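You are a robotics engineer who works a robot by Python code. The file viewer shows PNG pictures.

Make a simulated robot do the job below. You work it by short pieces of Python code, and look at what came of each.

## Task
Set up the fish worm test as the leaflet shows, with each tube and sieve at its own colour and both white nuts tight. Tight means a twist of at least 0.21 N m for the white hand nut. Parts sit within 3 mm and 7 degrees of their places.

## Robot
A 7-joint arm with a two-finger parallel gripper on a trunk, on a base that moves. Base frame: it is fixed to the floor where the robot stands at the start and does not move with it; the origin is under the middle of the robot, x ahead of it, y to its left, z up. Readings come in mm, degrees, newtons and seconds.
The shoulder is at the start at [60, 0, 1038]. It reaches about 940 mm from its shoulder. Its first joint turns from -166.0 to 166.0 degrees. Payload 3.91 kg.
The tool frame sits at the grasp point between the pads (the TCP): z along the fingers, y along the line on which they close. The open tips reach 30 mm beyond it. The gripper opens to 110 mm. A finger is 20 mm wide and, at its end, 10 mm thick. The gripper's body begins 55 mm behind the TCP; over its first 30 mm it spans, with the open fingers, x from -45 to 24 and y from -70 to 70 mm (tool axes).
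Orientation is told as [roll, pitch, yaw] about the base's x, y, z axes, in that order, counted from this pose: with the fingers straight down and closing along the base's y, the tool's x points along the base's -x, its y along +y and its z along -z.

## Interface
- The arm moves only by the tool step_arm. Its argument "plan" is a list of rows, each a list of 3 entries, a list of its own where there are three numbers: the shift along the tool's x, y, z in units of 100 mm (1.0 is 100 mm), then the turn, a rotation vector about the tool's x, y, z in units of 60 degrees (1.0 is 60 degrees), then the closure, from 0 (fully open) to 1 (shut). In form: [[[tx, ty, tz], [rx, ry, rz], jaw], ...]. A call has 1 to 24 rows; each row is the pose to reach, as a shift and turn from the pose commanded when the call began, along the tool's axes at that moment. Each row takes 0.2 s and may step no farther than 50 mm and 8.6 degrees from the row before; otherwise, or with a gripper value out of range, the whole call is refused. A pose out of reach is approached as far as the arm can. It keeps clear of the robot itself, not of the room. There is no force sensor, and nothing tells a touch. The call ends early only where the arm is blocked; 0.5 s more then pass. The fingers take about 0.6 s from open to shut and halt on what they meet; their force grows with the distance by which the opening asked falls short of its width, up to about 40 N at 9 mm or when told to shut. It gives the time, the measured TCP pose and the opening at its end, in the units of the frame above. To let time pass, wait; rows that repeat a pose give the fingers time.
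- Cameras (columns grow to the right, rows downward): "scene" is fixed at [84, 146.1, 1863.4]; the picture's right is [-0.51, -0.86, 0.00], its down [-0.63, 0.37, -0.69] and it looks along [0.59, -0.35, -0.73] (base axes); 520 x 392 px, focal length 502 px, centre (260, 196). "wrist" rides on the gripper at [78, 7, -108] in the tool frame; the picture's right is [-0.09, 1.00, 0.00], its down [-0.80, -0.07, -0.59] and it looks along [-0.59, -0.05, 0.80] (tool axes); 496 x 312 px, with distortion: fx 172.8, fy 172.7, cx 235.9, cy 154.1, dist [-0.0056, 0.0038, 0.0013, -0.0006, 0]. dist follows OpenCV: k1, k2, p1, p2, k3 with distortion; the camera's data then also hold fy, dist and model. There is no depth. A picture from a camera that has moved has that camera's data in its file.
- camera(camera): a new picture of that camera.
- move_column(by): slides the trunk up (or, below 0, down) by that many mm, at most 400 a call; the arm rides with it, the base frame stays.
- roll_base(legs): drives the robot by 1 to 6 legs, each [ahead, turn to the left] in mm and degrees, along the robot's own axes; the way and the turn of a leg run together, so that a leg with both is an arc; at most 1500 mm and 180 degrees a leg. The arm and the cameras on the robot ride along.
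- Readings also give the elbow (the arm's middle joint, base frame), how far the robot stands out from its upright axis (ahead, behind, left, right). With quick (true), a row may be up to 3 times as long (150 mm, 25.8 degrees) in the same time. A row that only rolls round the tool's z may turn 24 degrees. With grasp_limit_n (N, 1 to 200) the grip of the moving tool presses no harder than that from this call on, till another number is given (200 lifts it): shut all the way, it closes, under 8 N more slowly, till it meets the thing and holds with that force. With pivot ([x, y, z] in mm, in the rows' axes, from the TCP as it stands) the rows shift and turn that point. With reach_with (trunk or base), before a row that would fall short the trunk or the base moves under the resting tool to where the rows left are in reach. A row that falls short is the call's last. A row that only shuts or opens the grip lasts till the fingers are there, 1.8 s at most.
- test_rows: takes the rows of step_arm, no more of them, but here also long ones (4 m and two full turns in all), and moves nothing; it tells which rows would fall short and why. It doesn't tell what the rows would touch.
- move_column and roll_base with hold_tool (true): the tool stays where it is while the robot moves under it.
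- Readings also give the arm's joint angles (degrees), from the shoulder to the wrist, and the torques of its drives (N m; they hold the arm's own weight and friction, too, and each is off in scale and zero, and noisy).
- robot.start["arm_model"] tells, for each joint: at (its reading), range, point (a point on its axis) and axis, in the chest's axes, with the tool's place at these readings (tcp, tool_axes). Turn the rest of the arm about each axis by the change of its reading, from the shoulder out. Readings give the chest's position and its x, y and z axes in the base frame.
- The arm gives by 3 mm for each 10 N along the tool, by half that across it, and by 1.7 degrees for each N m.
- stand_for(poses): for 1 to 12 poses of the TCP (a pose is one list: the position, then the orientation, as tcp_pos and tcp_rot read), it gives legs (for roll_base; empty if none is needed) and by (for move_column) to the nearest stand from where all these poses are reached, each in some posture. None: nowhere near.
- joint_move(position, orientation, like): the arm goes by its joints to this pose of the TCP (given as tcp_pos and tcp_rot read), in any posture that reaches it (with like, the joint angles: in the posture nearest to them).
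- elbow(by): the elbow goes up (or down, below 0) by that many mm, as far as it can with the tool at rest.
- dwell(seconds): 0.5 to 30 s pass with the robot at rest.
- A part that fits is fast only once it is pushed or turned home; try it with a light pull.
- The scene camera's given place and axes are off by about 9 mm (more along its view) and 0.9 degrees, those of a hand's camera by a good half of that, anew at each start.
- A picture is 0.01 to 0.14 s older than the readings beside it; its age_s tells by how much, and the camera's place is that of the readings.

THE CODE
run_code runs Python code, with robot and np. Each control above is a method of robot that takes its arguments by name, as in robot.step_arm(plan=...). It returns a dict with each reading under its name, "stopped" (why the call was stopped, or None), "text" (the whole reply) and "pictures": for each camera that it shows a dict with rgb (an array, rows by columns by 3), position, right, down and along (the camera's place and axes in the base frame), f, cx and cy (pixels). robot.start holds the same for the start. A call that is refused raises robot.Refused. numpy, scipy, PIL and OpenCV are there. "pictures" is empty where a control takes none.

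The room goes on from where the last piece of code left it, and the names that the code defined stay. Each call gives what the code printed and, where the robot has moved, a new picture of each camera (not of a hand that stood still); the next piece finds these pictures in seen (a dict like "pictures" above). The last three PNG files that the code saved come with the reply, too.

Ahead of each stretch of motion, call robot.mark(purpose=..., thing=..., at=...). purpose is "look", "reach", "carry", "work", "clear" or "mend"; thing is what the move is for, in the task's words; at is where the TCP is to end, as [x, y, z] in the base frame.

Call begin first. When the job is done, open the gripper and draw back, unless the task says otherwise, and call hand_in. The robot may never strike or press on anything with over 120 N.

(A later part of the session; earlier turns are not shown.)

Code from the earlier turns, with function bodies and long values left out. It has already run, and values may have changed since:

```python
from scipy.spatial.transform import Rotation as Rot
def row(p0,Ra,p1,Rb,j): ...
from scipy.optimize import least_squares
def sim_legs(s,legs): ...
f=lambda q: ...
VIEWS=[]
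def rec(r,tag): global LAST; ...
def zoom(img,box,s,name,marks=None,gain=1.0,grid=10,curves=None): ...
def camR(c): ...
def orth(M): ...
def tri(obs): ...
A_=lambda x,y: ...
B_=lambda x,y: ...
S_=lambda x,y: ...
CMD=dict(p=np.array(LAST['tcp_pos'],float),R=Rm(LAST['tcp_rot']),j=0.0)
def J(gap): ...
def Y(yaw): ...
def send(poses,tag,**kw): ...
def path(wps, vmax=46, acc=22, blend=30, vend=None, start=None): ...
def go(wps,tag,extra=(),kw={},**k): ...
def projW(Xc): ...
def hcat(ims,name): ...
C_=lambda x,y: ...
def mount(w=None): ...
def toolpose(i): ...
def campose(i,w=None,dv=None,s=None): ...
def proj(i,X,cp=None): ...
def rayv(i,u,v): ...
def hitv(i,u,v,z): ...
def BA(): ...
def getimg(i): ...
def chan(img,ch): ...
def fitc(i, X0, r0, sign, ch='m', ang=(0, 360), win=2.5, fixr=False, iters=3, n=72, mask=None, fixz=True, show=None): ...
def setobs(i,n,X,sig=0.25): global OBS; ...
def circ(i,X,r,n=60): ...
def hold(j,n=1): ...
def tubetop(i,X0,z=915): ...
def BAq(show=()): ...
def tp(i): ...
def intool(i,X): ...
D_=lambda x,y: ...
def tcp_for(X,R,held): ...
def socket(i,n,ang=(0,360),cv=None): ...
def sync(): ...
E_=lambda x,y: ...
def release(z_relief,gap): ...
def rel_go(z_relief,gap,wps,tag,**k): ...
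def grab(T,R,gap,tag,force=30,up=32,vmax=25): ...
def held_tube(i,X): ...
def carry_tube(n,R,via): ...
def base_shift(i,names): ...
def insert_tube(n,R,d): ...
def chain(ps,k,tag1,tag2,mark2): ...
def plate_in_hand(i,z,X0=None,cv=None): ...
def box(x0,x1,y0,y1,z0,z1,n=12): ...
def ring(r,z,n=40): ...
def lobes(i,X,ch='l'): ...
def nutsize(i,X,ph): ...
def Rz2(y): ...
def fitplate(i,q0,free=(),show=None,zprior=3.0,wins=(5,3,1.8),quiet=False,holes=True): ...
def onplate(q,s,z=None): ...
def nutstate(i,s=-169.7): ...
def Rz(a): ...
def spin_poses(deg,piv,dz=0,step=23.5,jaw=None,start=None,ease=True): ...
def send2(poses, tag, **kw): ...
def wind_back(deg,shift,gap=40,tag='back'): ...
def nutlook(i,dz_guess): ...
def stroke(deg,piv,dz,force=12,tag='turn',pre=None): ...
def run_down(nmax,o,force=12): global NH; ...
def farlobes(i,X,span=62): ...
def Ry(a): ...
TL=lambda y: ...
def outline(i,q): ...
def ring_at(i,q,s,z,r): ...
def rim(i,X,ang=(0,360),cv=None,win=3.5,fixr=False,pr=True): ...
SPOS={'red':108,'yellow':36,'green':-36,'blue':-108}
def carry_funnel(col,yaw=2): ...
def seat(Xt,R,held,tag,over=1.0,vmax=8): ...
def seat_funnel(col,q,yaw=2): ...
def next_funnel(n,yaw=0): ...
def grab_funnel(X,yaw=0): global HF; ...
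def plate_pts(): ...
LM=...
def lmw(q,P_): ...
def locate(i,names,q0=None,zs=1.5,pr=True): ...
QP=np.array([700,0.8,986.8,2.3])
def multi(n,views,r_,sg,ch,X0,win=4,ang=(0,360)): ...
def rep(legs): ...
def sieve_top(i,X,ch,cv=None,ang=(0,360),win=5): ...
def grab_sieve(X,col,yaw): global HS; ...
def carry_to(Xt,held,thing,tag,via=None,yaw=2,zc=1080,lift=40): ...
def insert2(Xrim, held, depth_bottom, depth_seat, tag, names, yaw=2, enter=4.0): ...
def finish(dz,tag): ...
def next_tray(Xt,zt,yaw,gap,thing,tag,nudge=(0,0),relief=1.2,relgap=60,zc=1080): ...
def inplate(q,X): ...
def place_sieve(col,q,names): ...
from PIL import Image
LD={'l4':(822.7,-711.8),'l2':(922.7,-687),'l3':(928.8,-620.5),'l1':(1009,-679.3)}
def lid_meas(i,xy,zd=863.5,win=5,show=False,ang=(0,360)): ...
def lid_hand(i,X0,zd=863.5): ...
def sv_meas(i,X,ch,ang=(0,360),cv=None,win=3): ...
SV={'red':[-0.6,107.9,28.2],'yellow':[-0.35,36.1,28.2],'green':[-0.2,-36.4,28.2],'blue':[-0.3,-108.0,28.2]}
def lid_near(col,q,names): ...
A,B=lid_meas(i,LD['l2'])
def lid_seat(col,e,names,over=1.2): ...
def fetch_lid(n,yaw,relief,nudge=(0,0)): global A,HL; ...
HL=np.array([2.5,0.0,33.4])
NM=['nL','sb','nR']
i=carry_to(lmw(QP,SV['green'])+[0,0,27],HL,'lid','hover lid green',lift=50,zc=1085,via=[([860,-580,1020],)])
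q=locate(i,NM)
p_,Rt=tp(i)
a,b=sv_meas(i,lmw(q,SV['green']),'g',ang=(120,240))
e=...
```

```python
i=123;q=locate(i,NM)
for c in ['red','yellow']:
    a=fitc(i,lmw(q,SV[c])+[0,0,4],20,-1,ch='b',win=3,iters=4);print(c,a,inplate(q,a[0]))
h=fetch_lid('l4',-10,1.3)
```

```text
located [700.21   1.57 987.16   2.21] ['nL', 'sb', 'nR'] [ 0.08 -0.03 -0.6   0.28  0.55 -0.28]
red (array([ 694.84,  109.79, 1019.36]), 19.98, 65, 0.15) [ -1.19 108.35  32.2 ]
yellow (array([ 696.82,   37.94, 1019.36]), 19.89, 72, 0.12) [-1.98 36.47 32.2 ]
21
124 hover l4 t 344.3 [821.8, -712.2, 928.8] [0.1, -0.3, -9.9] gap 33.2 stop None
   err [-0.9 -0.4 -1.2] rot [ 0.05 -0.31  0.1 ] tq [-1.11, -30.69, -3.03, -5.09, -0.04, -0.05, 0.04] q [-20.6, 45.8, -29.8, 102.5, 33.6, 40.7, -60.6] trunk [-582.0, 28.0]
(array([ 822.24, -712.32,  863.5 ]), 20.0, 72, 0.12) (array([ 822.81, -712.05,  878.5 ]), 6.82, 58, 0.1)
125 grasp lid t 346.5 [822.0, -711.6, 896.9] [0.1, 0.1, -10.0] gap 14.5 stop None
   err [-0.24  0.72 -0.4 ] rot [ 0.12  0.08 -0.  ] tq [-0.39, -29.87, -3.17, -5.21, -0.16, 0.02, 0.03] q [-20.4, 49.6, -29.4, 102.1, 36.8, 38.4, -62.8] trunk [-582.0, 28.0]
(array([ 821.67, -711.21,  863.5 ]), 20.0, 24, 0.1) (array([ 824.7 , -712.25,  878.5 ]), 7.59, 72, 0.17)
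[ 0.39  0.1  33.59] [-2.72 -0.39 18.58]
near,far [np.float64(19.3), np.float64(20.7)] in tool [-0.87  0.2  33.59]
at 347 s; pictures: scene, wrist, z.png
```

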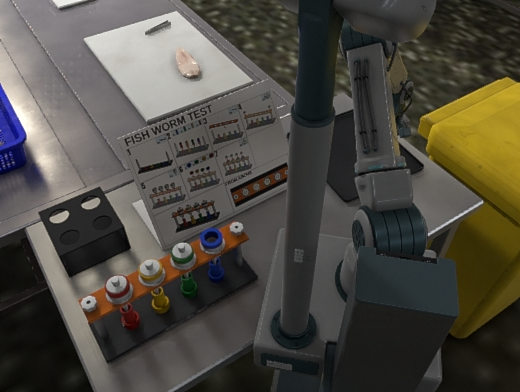

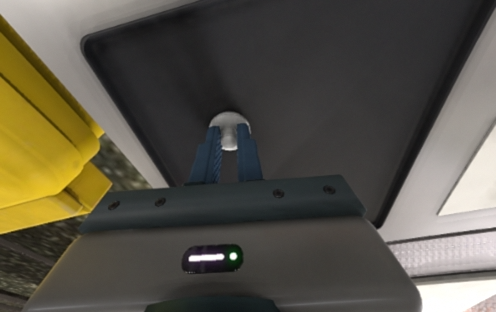

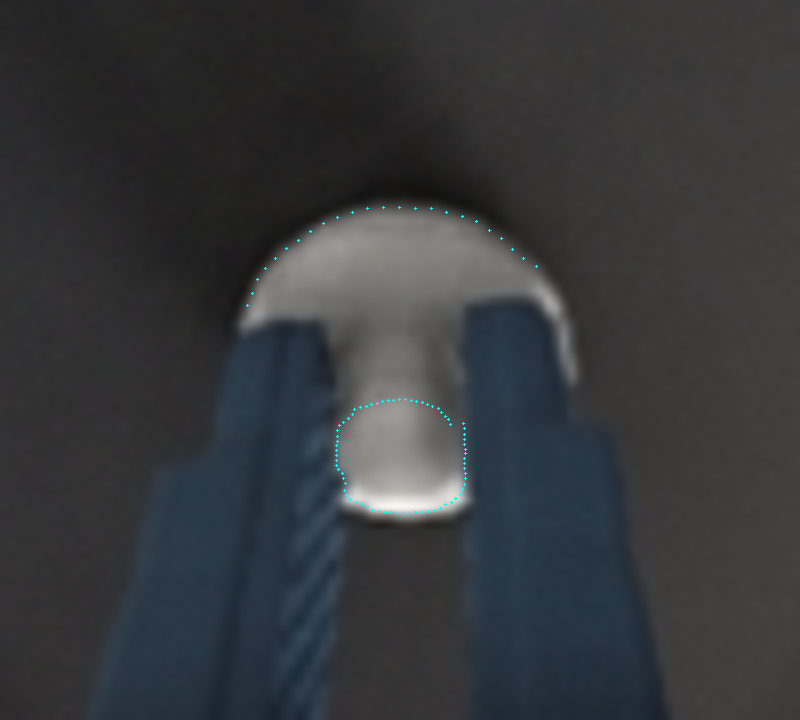

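```python
HL=np.array([-1.1,0.1,33.6])
LM['lg']=([0,-36.8,32.2],20,-1,'b');LM['ly']=([-1.98,36.47,32.2],20,-1,'b')
SV['blue']=[0.1,-108.0,28.2]
i=carry_to(lmw(QP,SV['blue'])+[0,0,27],HL,'lid','hover lid blue',lift=50,zc=1080,via=[([800,-560,1020],)])
q=locate(i,['nL','nR','ly']);p_,Rt=tp(i);e=p_+Rt@HL-lmw(q,SV['blue']);print('rel',e)
a,b=sv_meas(i,lmw(q,SV['blue']),'b',ang=(120,240));print(inplate(q,a),inplate(q,b))
for c in ['red','yellow','green']:
    a=fitc(i,lmw(q,SV[c])+[0,0,4],20,-1,ch='b',win=3,iters=4);print(c,a,inplate(q,a[0]))
```

```text
18 every row is in reach
126 hover lid blue t 350.6 [704.4, -108.5, 1076.9] [-0.1, -0.2, 1.6] gap 14.5 stop None
   err [ 1.06 -1.25  1.3 ] rot [-0.09 -0.2  -0.4 ] tq [-0.42, -15.72, -0.28, -6.23, 0.0, -0.01, -0.02] q [-107.6, 7.8, -22.2, 129.3, 4.0, 43.5, 38.5] trunk [-582.0, 28.0]
located [700.21  -0.08 987.77   2.3 ] ['nR', 'ly'] [ 0.05 -0.02 -0.04 -0.02]
rel [ 1.08  0.12 26.53]
(array([ 704.11, -106.56, 1015.97]), 15.6, 24, 0.13) (array([ 701.03, -110.36, 1015.97]), 24.2, 24, 0.43)
[  -0.37 -106.55   28.2 ] [  -3.61 -110.23   28.2 ]
red (array([ 694.84,  108.25, 1019.97]), 19.94, 63, 0.11) [ -1.02 108.45  32.2 ]
yellow (array([ 696.78,   36.33, 1019.97]), 19.85, 68, 0.14) [-1.96 36.52 32.2 ]
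green (array([ 701.5 ,  -37.52, 1019.97]), 19.95, 72, 0.12) [ -0.22 -37.47  32.2 ]
at 351 s; pictures: scene, wrist
```

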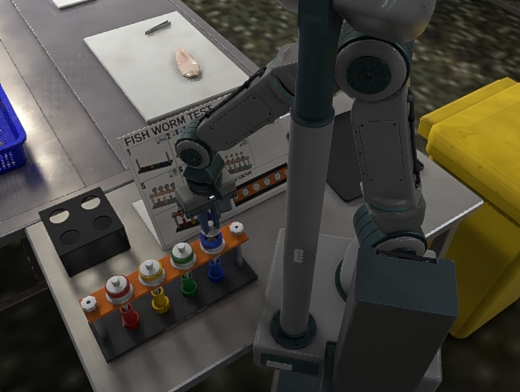

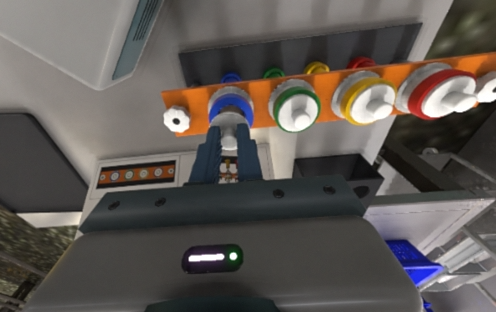

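```python
SV['blue']=[0.0,-107.5,28.2];LM['lg']=([-0.22,-37.47,32.2],20,-1,'b');NM=['nR','lg','ly']
e=lid_near('blue',q,NM)
if np.linalg.norm(e[:2])<1.8: e=lid_seat('blue',e,NM)
```

```text
127 blue lid near t 351.6 [703.6, -107.6, 1061.5] [-0.3, -0.1, 2.1] gap 14.5 stop None
   err [ 0.17  0.03 -1.57] rot [-0.3  -0.11  0.1 ] tq [-0.73, -15.75, -0.18, -5.98, -0.09, -0.04, 0.09] q [-107.1, 9.2, -21.7, 130.3, 4.9, 41.2, 37.3] trunk [-582.0, 28.0]
located [700.4   -0.09 986.82   2.31] ['nR', 'lg', 'ly'] [ 0.03 -0.04 -0.08  0.01  0.05  0.03]
disc top rel. sieve top [-0.03  0.01 13.87]
128 blue lid seat t 352.7 [703.4, -106.1, 1052.9] [-0.2, -0.1, 2.1] gap 14.5 stop None
   err [-0.05  1.53  0.6 ] rot [-0.2  -0.11  0.1 ] tq [-0.61, -14.51, -0.07, -5.71, -0.01, 0.01, 0.01] q [-106.8, 10.5, -21.3, 130.9, 5.7, 39.5, 36.7] trunk [-582.0, 28.0]
located [700.23   1.02 987.43   2.28] ['nR', 'lg', 'ly'] [ 0.04  0.03 -0.02 -0.04 -0.01 -0.01]
disc top rel. sieve top [-0.78  0.71  3.74]
at 353 s; pictures: scene, wrist, z.png
```

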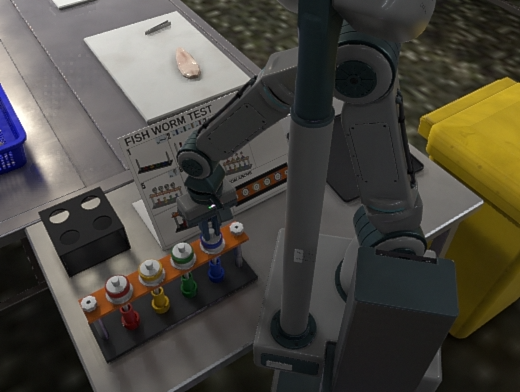

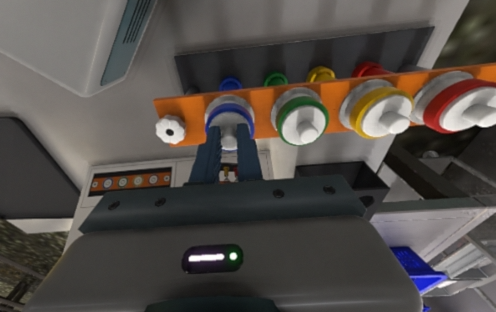

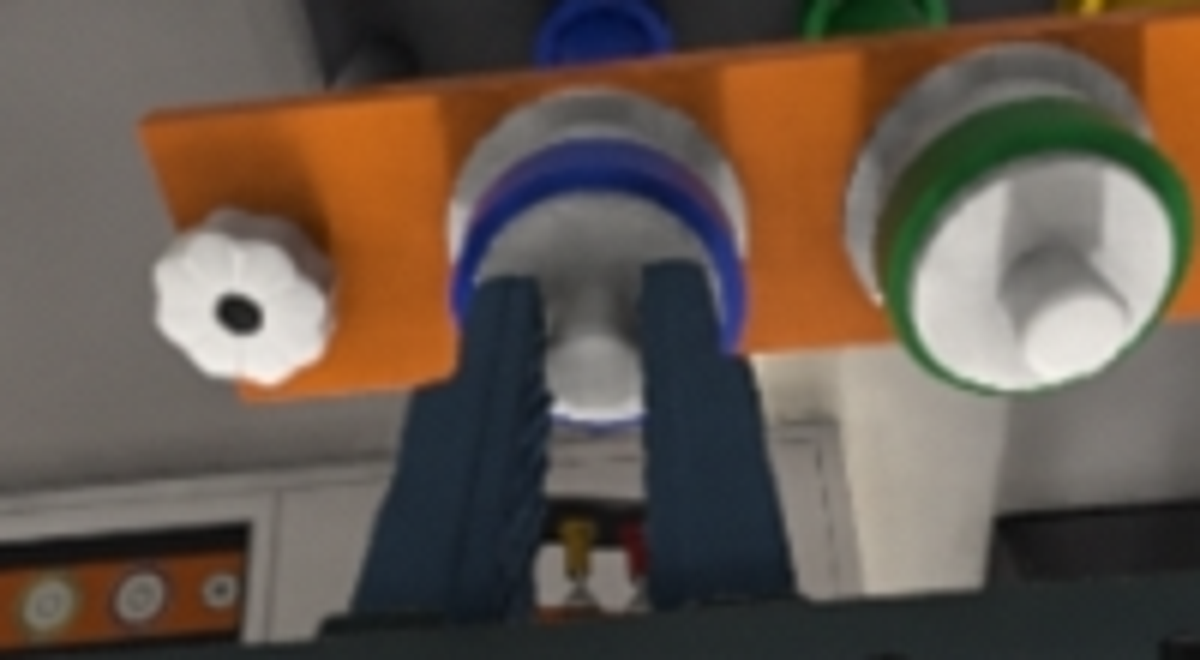

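```python
Tend=np.array([735.,-10,1135])
robot.mark(purpose='clear',thing='lid',at=Tend.tolist())
p0=CMD['p']+[0,0,0.4];st=(p0,CMD['R'],J(34))
ps=[(p0,CMD['R'],1.0),st]+path([([p0[0],p0[1],1105],CMD['R'],J(50)),(Tend,Y(2),0.0)],start=st,blend=22,vend=8,vmax=35)
t=robot.test_rows(plan=[row(CMD['p'],CMD['R'],*q_) for q_ in ps]);print(len(ps),t['text'])
assert 'every row' in t['text']
r=send(ps,'clear');i=len(VIEWS)-1
q=locate(i,['nL','nR']);cv=[]
for c in ['red','yellow','green','blue']:
    a=fitc(i,lmw(q,SV[c])+[0,0,4],20,-1,ch='b' if c!='blue' else 'r',win=3,iters=4,show=cv);print(c,a,inplate(q,a[0]))
zoom(VIEWS[i]['w']['rgb'],(80,30,400,160),5,'z.png',curves=cv,grid=0)
```

```text
9 every row is in reach
129 clear t 355.3 [732.8, -8.7, 1133.5] [0.3, -0.2, 2.4] gap 110.1 stop None
   err [-2.2  1.3 -1.5] rot [ 0.31 -0.19  0.4 ] tq [-0.67, -21.13, -0.77, -7.12, -0.08, -0.06, -0.01] q [-110.8, 15.0, -20.4, 108.4, 6.3, 57.3, 42.6] trunk [-582.0, 28.0]
located [700.9   -0.38 987.1    2.27] ['nL', 'nR'] [-0.02 -0.04  0.02  0.03]
red (array([ 695.15,  107.88, 1019.3 ]), 20.13, 72, 0.11) [ -1.46 108.4   32.2 ]
yellow (array([ 697.27,   36.43, 1019.3 ]), 19.96, 72, 0.1) [-2.17 36.93 32.2 ]
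green (array([ 702.14,  -37.45, 1019.3 ]), 20.05, 72, 0.09) [ -0.22 -37.09  32.2 ]
blue (array([ 704.08, -106.83, 1019.3 ]), 19.98, 72, 0.12) [  -1.04 -106.5    32.2 ]
at 355 s; pictures: scene, wrist, z.png
```

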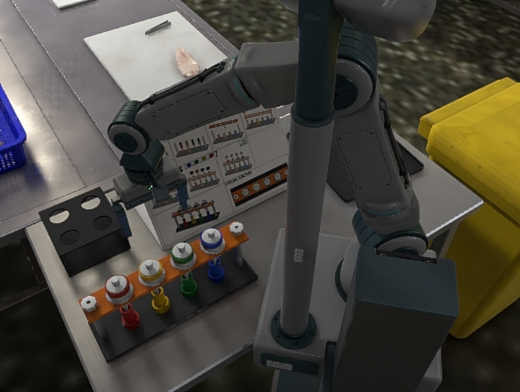

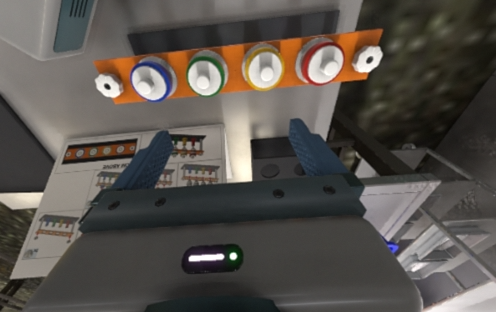

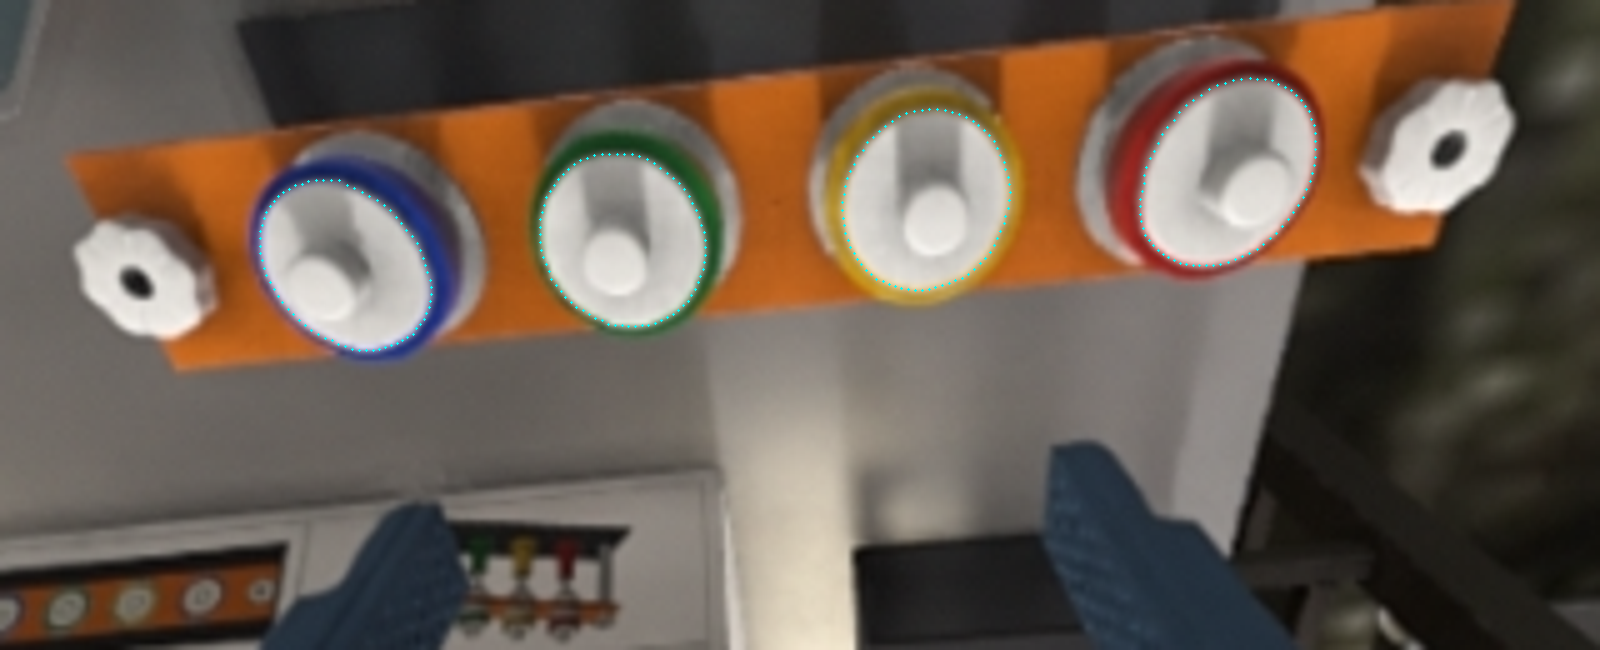

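```python
items={'nL':([0.3,169.5,17.5],4.2,1,'l'),'nR':([0,-169.9,17.5],4.2,1,'l'),
 'red':([-1.3,108.3,32.2],20,-1,'b'),'yellow':([-2,36.6,32.2],20,-1,'b'),'green':([-0.2,-37.3,32.2],20,-1,'b'),'blue':([-1,-106.5,32.2],20,-1,'r')}
avail={116:['red'],117:['red'],118:['red'],121:['red','yellow'],122:['red','yellow'],123:['red','yellow'],126:['red','yellow','green'],127:['red','yellow','green'],128:['red','yellow','green'],129:['red','yellow','green','blue']}
obs=[]
for v,ns in avail.items():
    for n in ns+['nL','nR']:
        P_,r_,sg,ch=items[n];X_=lmw(QP,P_);uv=proj(v,X_)[0]
        if not(14<uv[0]<475 and 10<uv[1]<175): continue
        a=fitc(v,X_,r_,sg,ch=ch,win=3,iters=4,n=72 if r_>10 else 36)
        if a[3]<0.22 and abs(a[1]-r_)<0.8: obs.append((v,n,proj(v,a[0])[0]))
vs=sorted({o[0] for o in obs});ns=list(items)
def res(x):
    P={n:x[3*k:3*k+3] for k,n in enumerate(ns)};o=3*len(ns);D={v:x[o+6*k:o+6*k+6] for k,v in enumerate(vs)};out=[]
    for v,n,u in obs:
        c=tp(v)[0];out+=list((proj(v,c+Rot.from_rotvec(np.radians(D[v][3:])).apply(P[n]-c)+D[v][:3])[0]-u)/0.2)
    for v in vs: out+=list(D[v][:3]/1.0)+list(D[v][3:]/0.25)
    out.append((P['nL'][2]-P['nR'][2])/0.3)
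    return np.array(out)
x0=np.r_[np.concatenate([lmw(QP,items[n][0]) for n in ns]),np.zeros(6*len(vs))]
x0[17]=1019
s=least_squares(lambda x:np.r_[res(x),(x[17]-x[14])/0.5],x0);P={n:s.x[3*k:3*k+3] for k,n in enumerate(ns)}
mid=(P['nL']+P['nR'])/2;ey=(P['nL']-P['nR']);print('span',np.linalg.norm(ey),'rms',np.sqrt(np.mean(s.fun**2)));ey[2]=0;ey/=np.linalg.norm(ey);ex=np.array([ey[1],-ey[0],0])
for c in ['red','yellow','green','blue']:
    d=P[c]-mid;e=np.array([d@ex,d@ey-SPOS[c]]);print(c,e,np.linalg.norm(e).round(2),'z over nut top',d[2].round(2))
sc=robot.camera(camera='scene')['pictures']['scene']['rgb']
zoom(sc,(60,190,280,370),6,'s.png',gain=1.3,grid=0)
w=VIEWS[129]['w']['rgb'];Image.fromarray(w[125:280,10:240]).rotate(180).resize((1380,930),Image.BICUBIC).save('l.png')
```

```text
span 340.47741300415527 rms 0.26148139779913404
red [-1.75  0.95] 1.99 z over nut top 14.85
yellow [-2.31  1.25] 2.62 z over nut top 14.49
green [-0.34 -1.05] 1.1 z over nut top 14.48
blue [-1.03  1.24] 1.61 z over nut top 14.48
at 355 s; pictures: s.png, l.png
```

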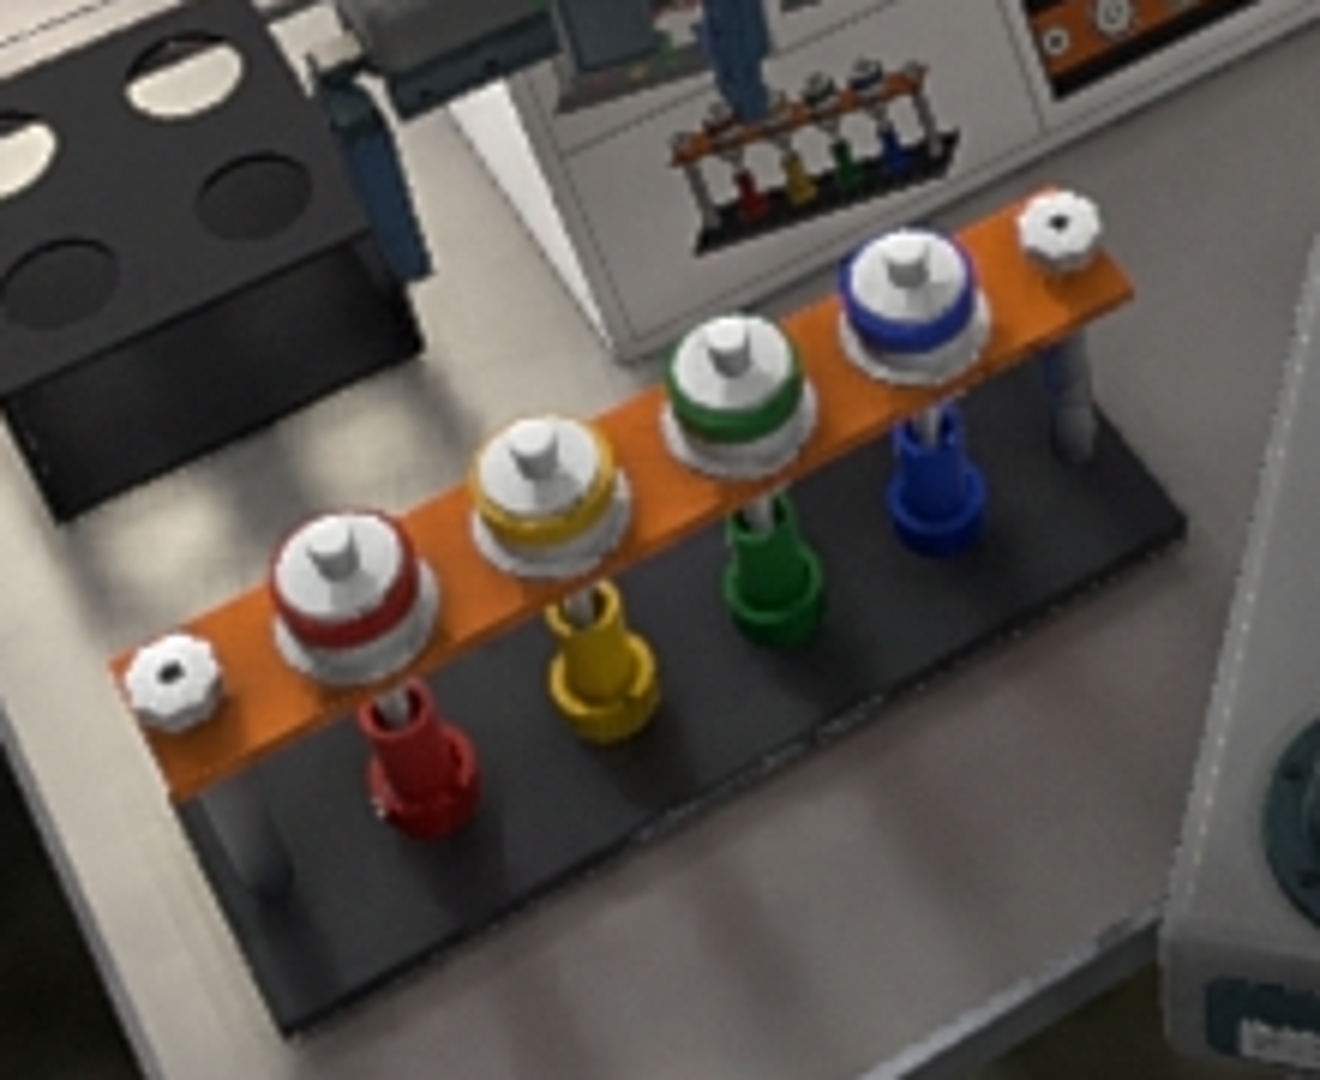

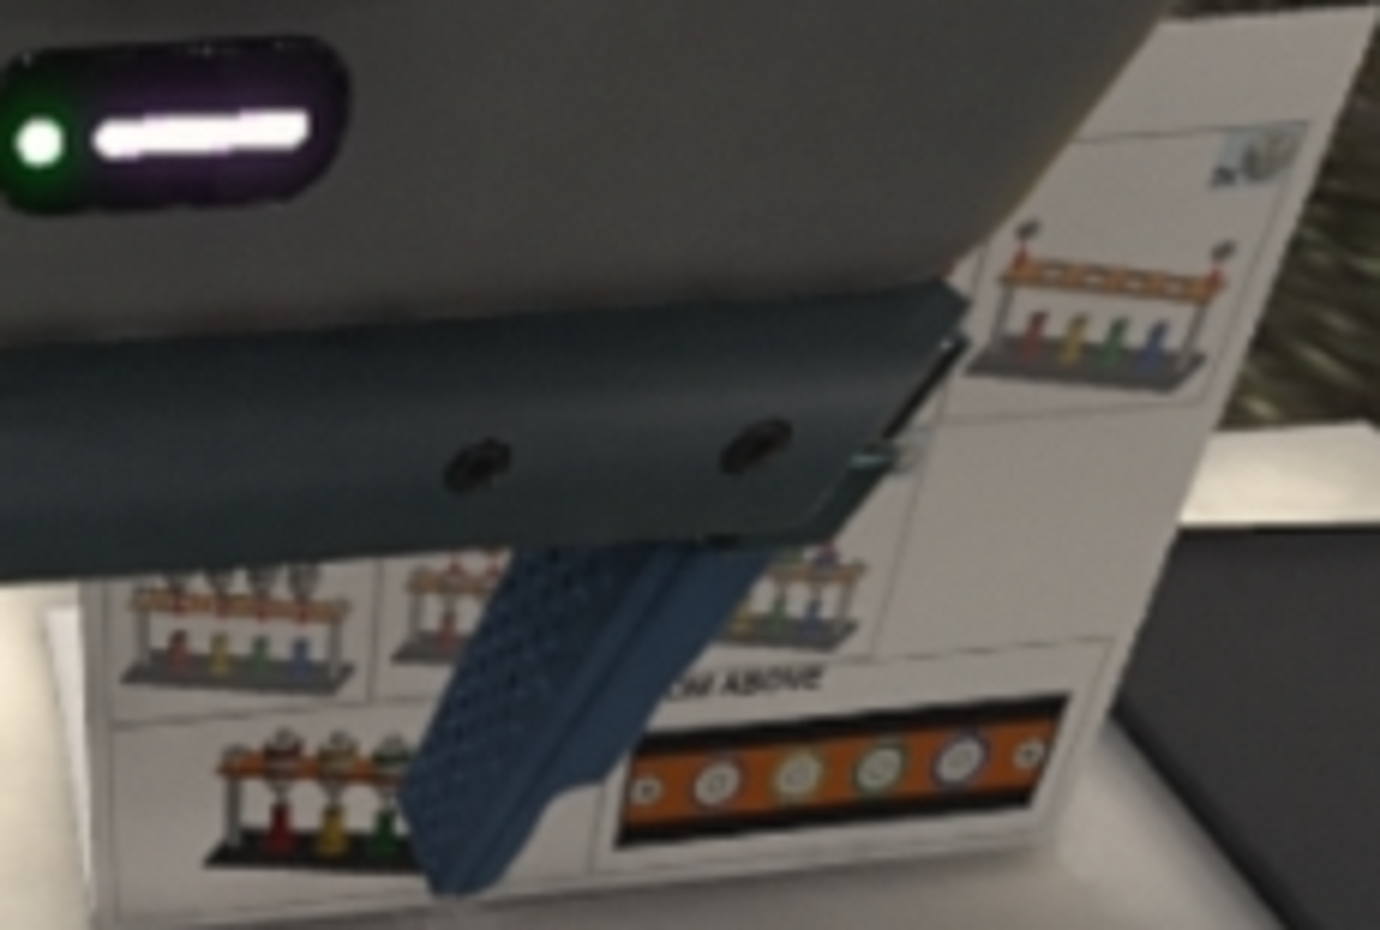

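```python
Tm=lmw(QP,[-1.8,36.2,32.2])+[0,0,34.3]
robot.mark(purpose='mend',thing='lid on the yellow sieve',at=Tm.tolist())
sync();R_=Y(2)
r=go([(Tm+[3,-3,42],R_,J(34)),(Tm+[0,0,20],R_,J(34)),(Tm,R_,J(34))],'to yellow lid',extra=[(Tm,R_,J(34))],vmax=20,blend=8,vend=4)
i=len(VIEWS)-1;NM=['nL','nR','lg'];q=locate(i,NM)
p_,Rt=tp(i);print('finger axis in plate',inplate(q,p_+Rt@[0,0,25]))
zoom(VIEWS[i]['w']['rgb'],(130,80,330,190),6,'z.png',grid=0)
```

```text
130 to yellow lid t 357.5 [696.7, 35.4, 1052.8] [-0.1, 0.0, 1.9] gap 59.7 stop None
   err [-0.05 -1.5  -0.5 ] rot [-0.1 -0.  -0.1] tq [-1.15, -23.75, -0.54, -6.57, -0.02, 0.02, 0.03] q [-111.3, 23.0, -13.4, 111.1, 6.9, 46.7, 49.5] trunk [-582.0, 28.0]
located [700.55   0.93 986.94   2.24] ['nL', 'nR', 'lg'] [ 0.03 -0.04  0.07  0.01 -0.09  0.02]
finger axis in plate [-2.56 34.69 41.94]
at 358 s; pictures: scene, wrist, z.png
```

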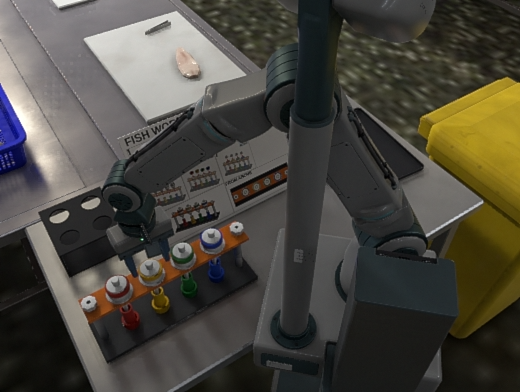

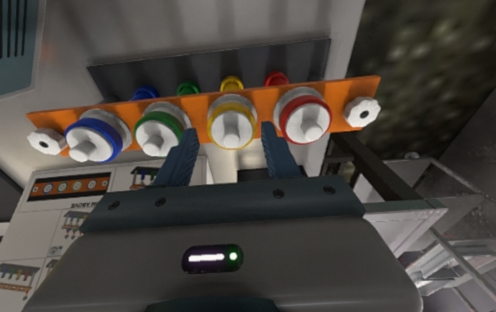

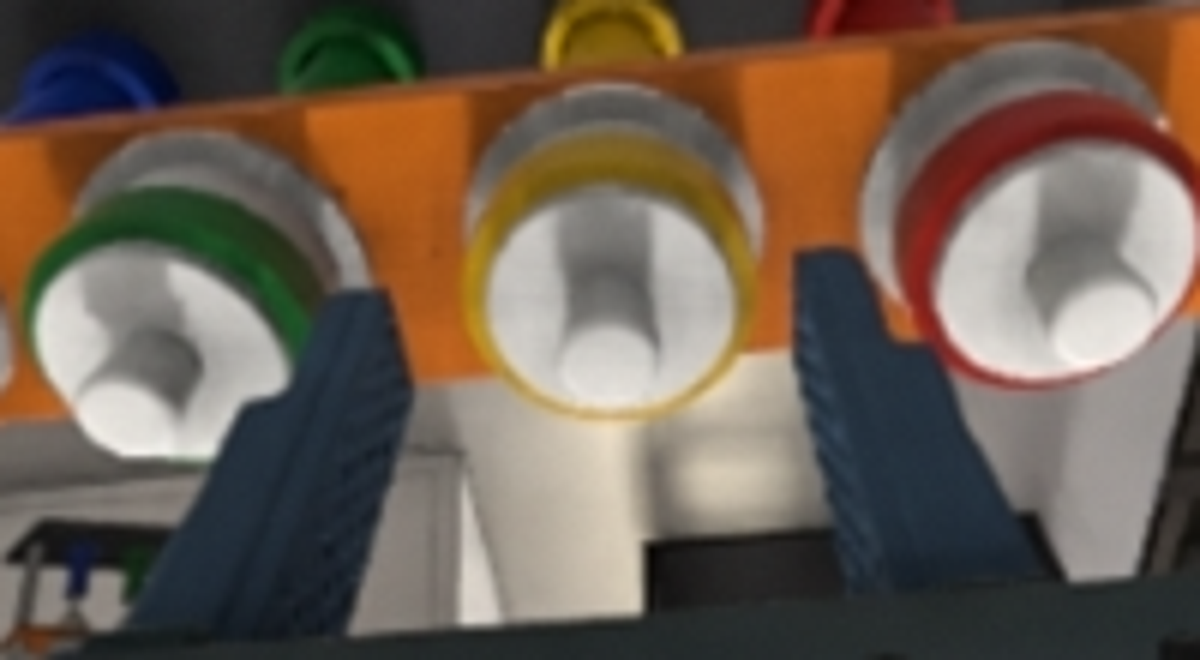

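```python
c=robot.camera(camera='wrist');print(c['text'][:900]);print(CMD['j'],J(34))
for c_ in ['red','yellow','green','blue']:
    a=fitc(130,lmw(q,SV[c_])+[0,0,4],20,-1,ch='b' if c_!='blue' else 'r',win=3,iters=4);print(c_,a,inplate(q,a[0]))
```

```text
taken
0.6909090909090909 0.6909090909090909
red (array([ 694.7 ,  109.13, 1019.14]), 19.92, 72, 0.13) [ -1.61 108.36  32.2 ]
yellow (array([ 696.66,   37.55, 1019.14]), 19.73, 72, 0.1) [-2.45 36.75 32.2 ]
green (array([ 701.79,  -36.43, 1019.14]), 19.89, 64, 0.15) [ -0.23 -37.37  32.2 ]
blue (array([ 703.64, -105.84, 1019.14]), 19.82, 63, 0.17) [  -1.09 -106.81   32.2 ]
at 358 s; pictures: none, as the robot has not moved
```

```python
print({k:v for k,v in c.items() if k!='pictures'})
a=zoom(c['pictures']['wrist']['rgb'],(130,80,330,190),5,None,grid=0);b=zoom(VIEWS[130]['w']['rgb'],(130,80,330,190),5,None,grid=0)
W=Image.new('RGB',(1000,1100));W.paste(a,(0,0));W.paste(b,(0,550));W.save('z.png')
print({k:(v if k not in('w','s') else '') for k,v in VIEWS[130].items()} .keys())
ps=path([(Tm+[3,-3,42],R_,J(34)),(Tm+[0,0,20],R_,J(34)),(Tm,R_,J(34))],start=(np.array([732.8,-8.7,1133.5]),R_,0.0),vmax=20,blend=8,vend=4)
for p__ in ps: print(p__[0],110*(1-p__[2]))
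```

```text
{'stopped': None, 'text': 'taken', 'taken': ''}
dict_keys(['tag', 'w', 's', 'p', 'R', 'gap', 'r', 'tp'])
[ 724.95    1.42 1124.42] 91.94075777639306
[ 716.02   12.93 1114.11] 71.41889161320334
[ 707.1    24.43 1103.79] 50.897025450013615
[ 699.6    33.95 1091.91] 34.0
[ 697.12   36.53 1074.66] 34.0
[ 696.75   36.9  1056.87] 34.0
[ 696.75   36.9  1053.3 ] 34.0
at 358 s; pictures: z.png
```

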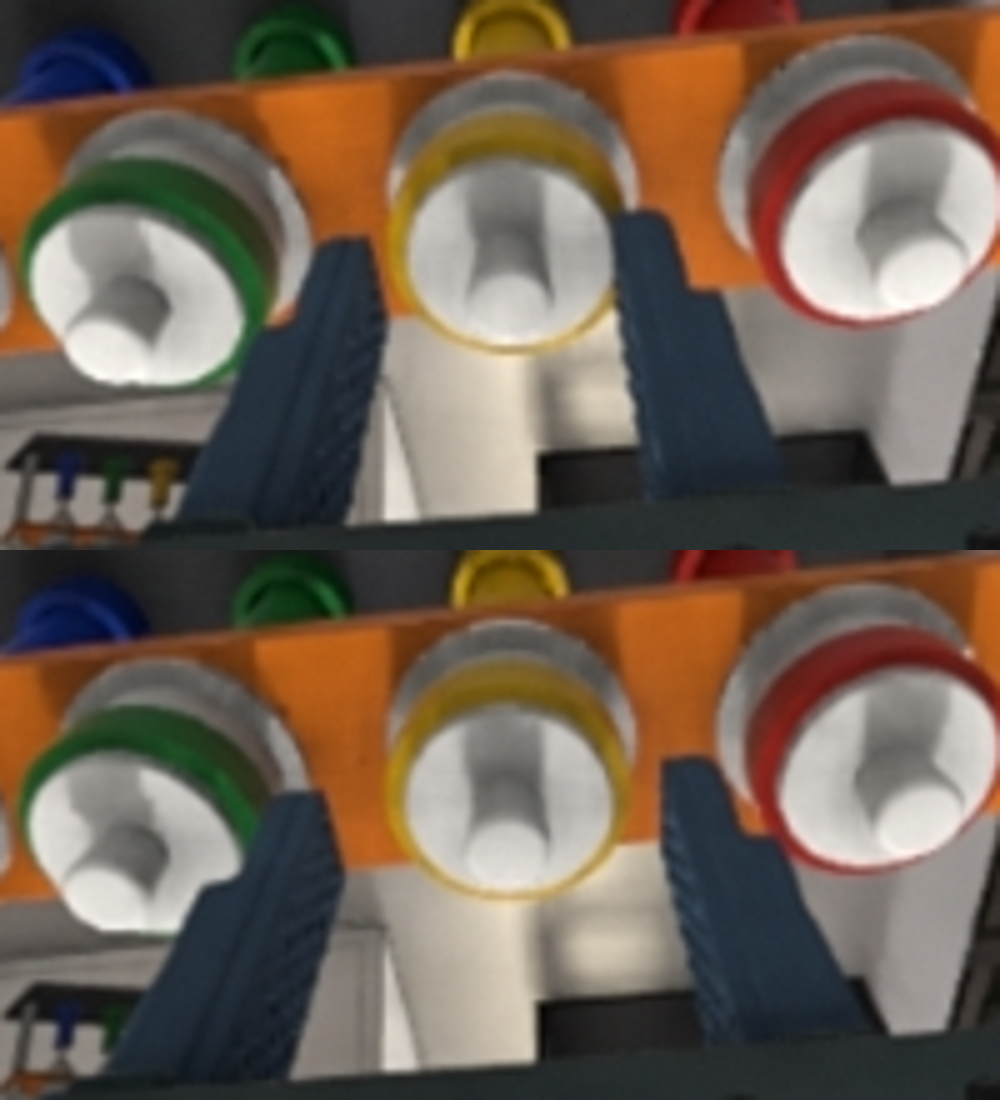

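```python
c=robot.camera(camera='wrist')
VIEWS.append({**VIEWS[130],'w':{**VIEWS[130]['w'],'rgb':c['pictures']['wrist']['rgb']},'tag':'still'});i=len(VIEWS)-1
q=locate(i,NM);p_,Rt=tp(i);fa=inplate(q,p_+Rt@[0,0,25]);print('finger axis',fa)
dy=float(np.clip(36.1-fa[1],-2,2))*0.8
T1=CMD['p']+[0,dy,0];T2=T1+[2.0,0,0.3]
r=send([(T1,CMD['R'],CMD['j']),(T1,CMD['R'],1.0),(T2,CMD['R'],1.0),(T2,CMD['R'],1.0)],'centre lid',grasp_limit_n=20)
i=len(VIEWS)-1;q=locate(i,NM)
A2,B2=lid_meas(i,lmw(q,[-0.5,36,32.2]),zd=q[2]+32.2,win=3,ang=(115,235))
p_,Rt=tp(i);print('finger axis',inplate(q,p_+Rt@[0,0,25]),'knob',inplate(q,B2))
a=zoom(VIEWS[i]['w']['rgb'],(180,90,280,160),8,None,grid=0);b=zoom(VIEWS[118]['w']['rgb'],(180,90,280,160),8,None,grid=0)
W=Image.new('RGB',(1600,560));W.paste(a,(0,0));W.paste(b,(800,0));W.save('z.png')
```

```text
located [700.87   1.44 987.32   2.21] ['nL', 'nR', 'lg'] [-0.04 -0.1  -0.01  0.13  0.04 -0.04]
finger axis [-2.92 34.18 41.56]
132 centre lid t 360.3 [699.2, 36.0, 1053.1] [-0.3, 0.0, 2.0] gap 14.5 stop None
   err [ 0.45 -2.43 -0.5 ] rot [-0.3  -0.01  0.  ] tq [-1.06, -23.62, -0.74, -6.7, -0.12, -0.04, 0.09] q [-111.0, 23.5, -13.3, 110.3, 6.9, 47.2, 49.3] trunk [-582.0, 28.0]
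located [700.43   0.35 986.75   2.24] ['nL', 'nR', 'lg'] [ 0.11  0.04  0.21 -0.02 -0.3  -0.03]
(array([ 699.2 ,   37.32, 1018.95]), 20.0, 20, 0.45) (array([ 701.37,   36.51, 1033.95]), 7.47, 58, 0.17)
finger axis [ 0.56 36.54 41.9 ] knob [ 2.35 36.1  47.2 ]
at 360 s; pictures: scene, wrist, z.png
```

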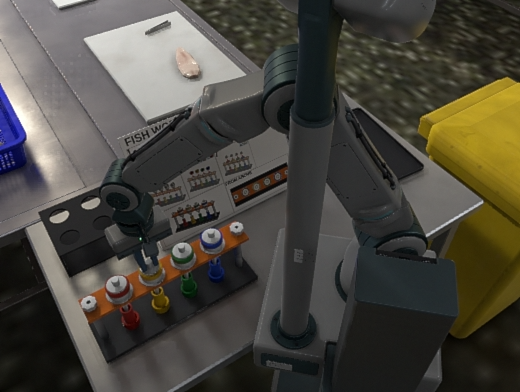

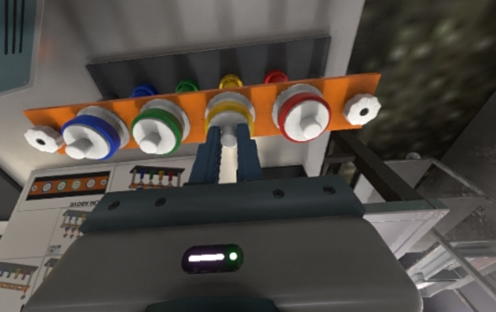

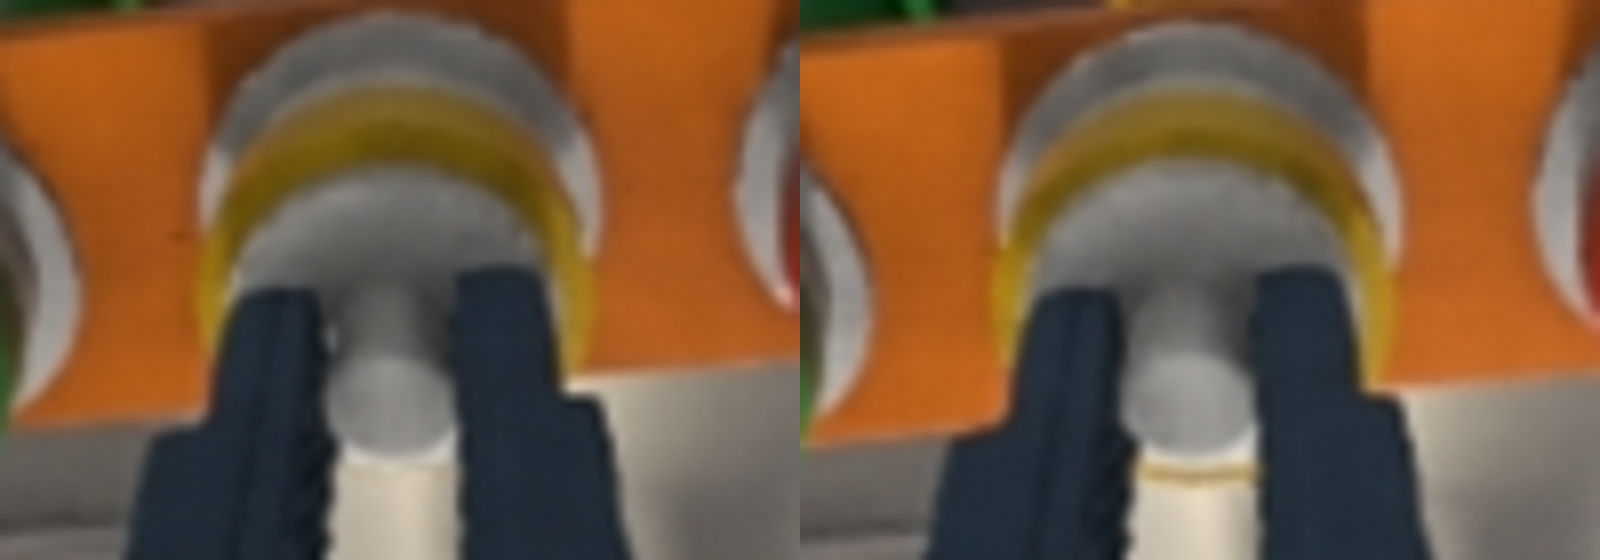

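```python
Tend=np.array([730.,20,1140])
robot.mark(purpose='clear',thing='lid on the yellow sieve',at=Tend.tolist())
p0=CMD['p'].copy();st=(p0,CMD['R'],J(34))
ps=[st]+path([([p0[0],p0[1],1105],CMD['R'],J(50)),(Tend,Y(2),0.0)],start=st,blend=22,vend=8,vmax=35)
t=robot.test_rows(plan=[row(CMD['p'],CMD['R'],*q_) for q_ in ps]);print(len(ps),t['text'])
assert 'every row' in t['text']
r=send(ps,'clear');i=len(VIEWS)-1
q=locate(i,['nL','nR']);cv=[]
for c_ in ['red','yellow','green','blue']:
    a=fitc(i,lmw(q,SV[c_])+[0,0,4],20,-1,ch='b' if c_!='blue' else 'r',win=3,iters=4,show=cv);e=inplate(q,a[0])[:2]-[0,SPOS[c_]];print(c_,a,e,np.linalg.norm(e).round(2))
zoom(VIEWS[i]['w']['rgb'],(60,30,380,160),5,'z.png',curves=cv,grid=0)
```

```text
6 every row is in reach
133 clear t 362.1 [730.5, 19.8, 1140.1] [-0.3, 0.0, 2.2] gap 110.1 stop None
   err [ 0.5 -0.2  0.1] rot [-0.3  -0.01  0.2 ] tq [-0.93, -21.83, -0.73, -7.53, -0.16, 0.0, 0.1] q [-107.4, 17.2, -14.2, 103.5, 4.6, 60.1, 46.8] trunk [-582.0, 28.0]
located [700.     0.73 987.44   2.33] ['nL', 'nR'] [-0.03  0.02  0.03 -0.06]
red (array([ 694.1 ,  109.  , 1019.64]), 20.12, 72, 0.08) [-1.49  0.41] 1.54
yellow (array([ 698.97,   37.34, 1019.64]), 19.9, 72, 0.09) [0.46 0.61] 0.77
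green (array([ 701.37,  -36.12, 1019.64]), 20.05, 72, 0.1) [-0.13 -0.88] 0.89
blue (array([ 703.36, -105.44, 1019.64]), 20.11, 72, 0.17) [-0.96  1.78] 2.02
at 362 s; pictures: scene, wrist, z.png
```

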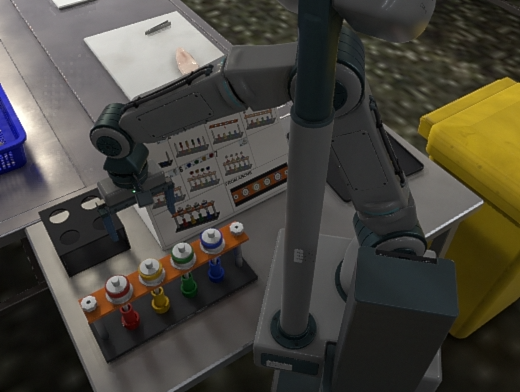

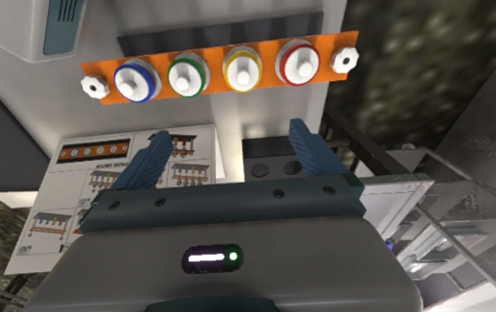

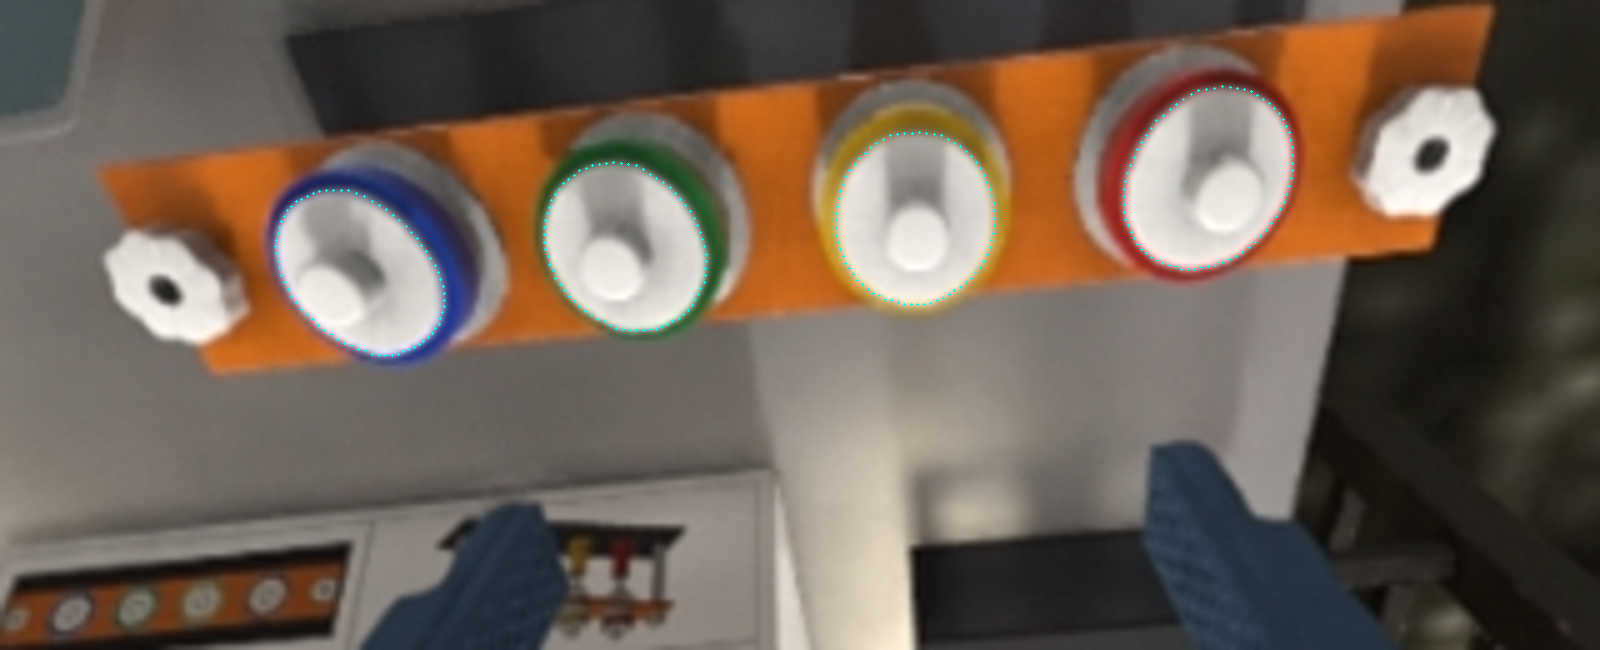

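Request:
hand_in()

```text
Handed in.
```

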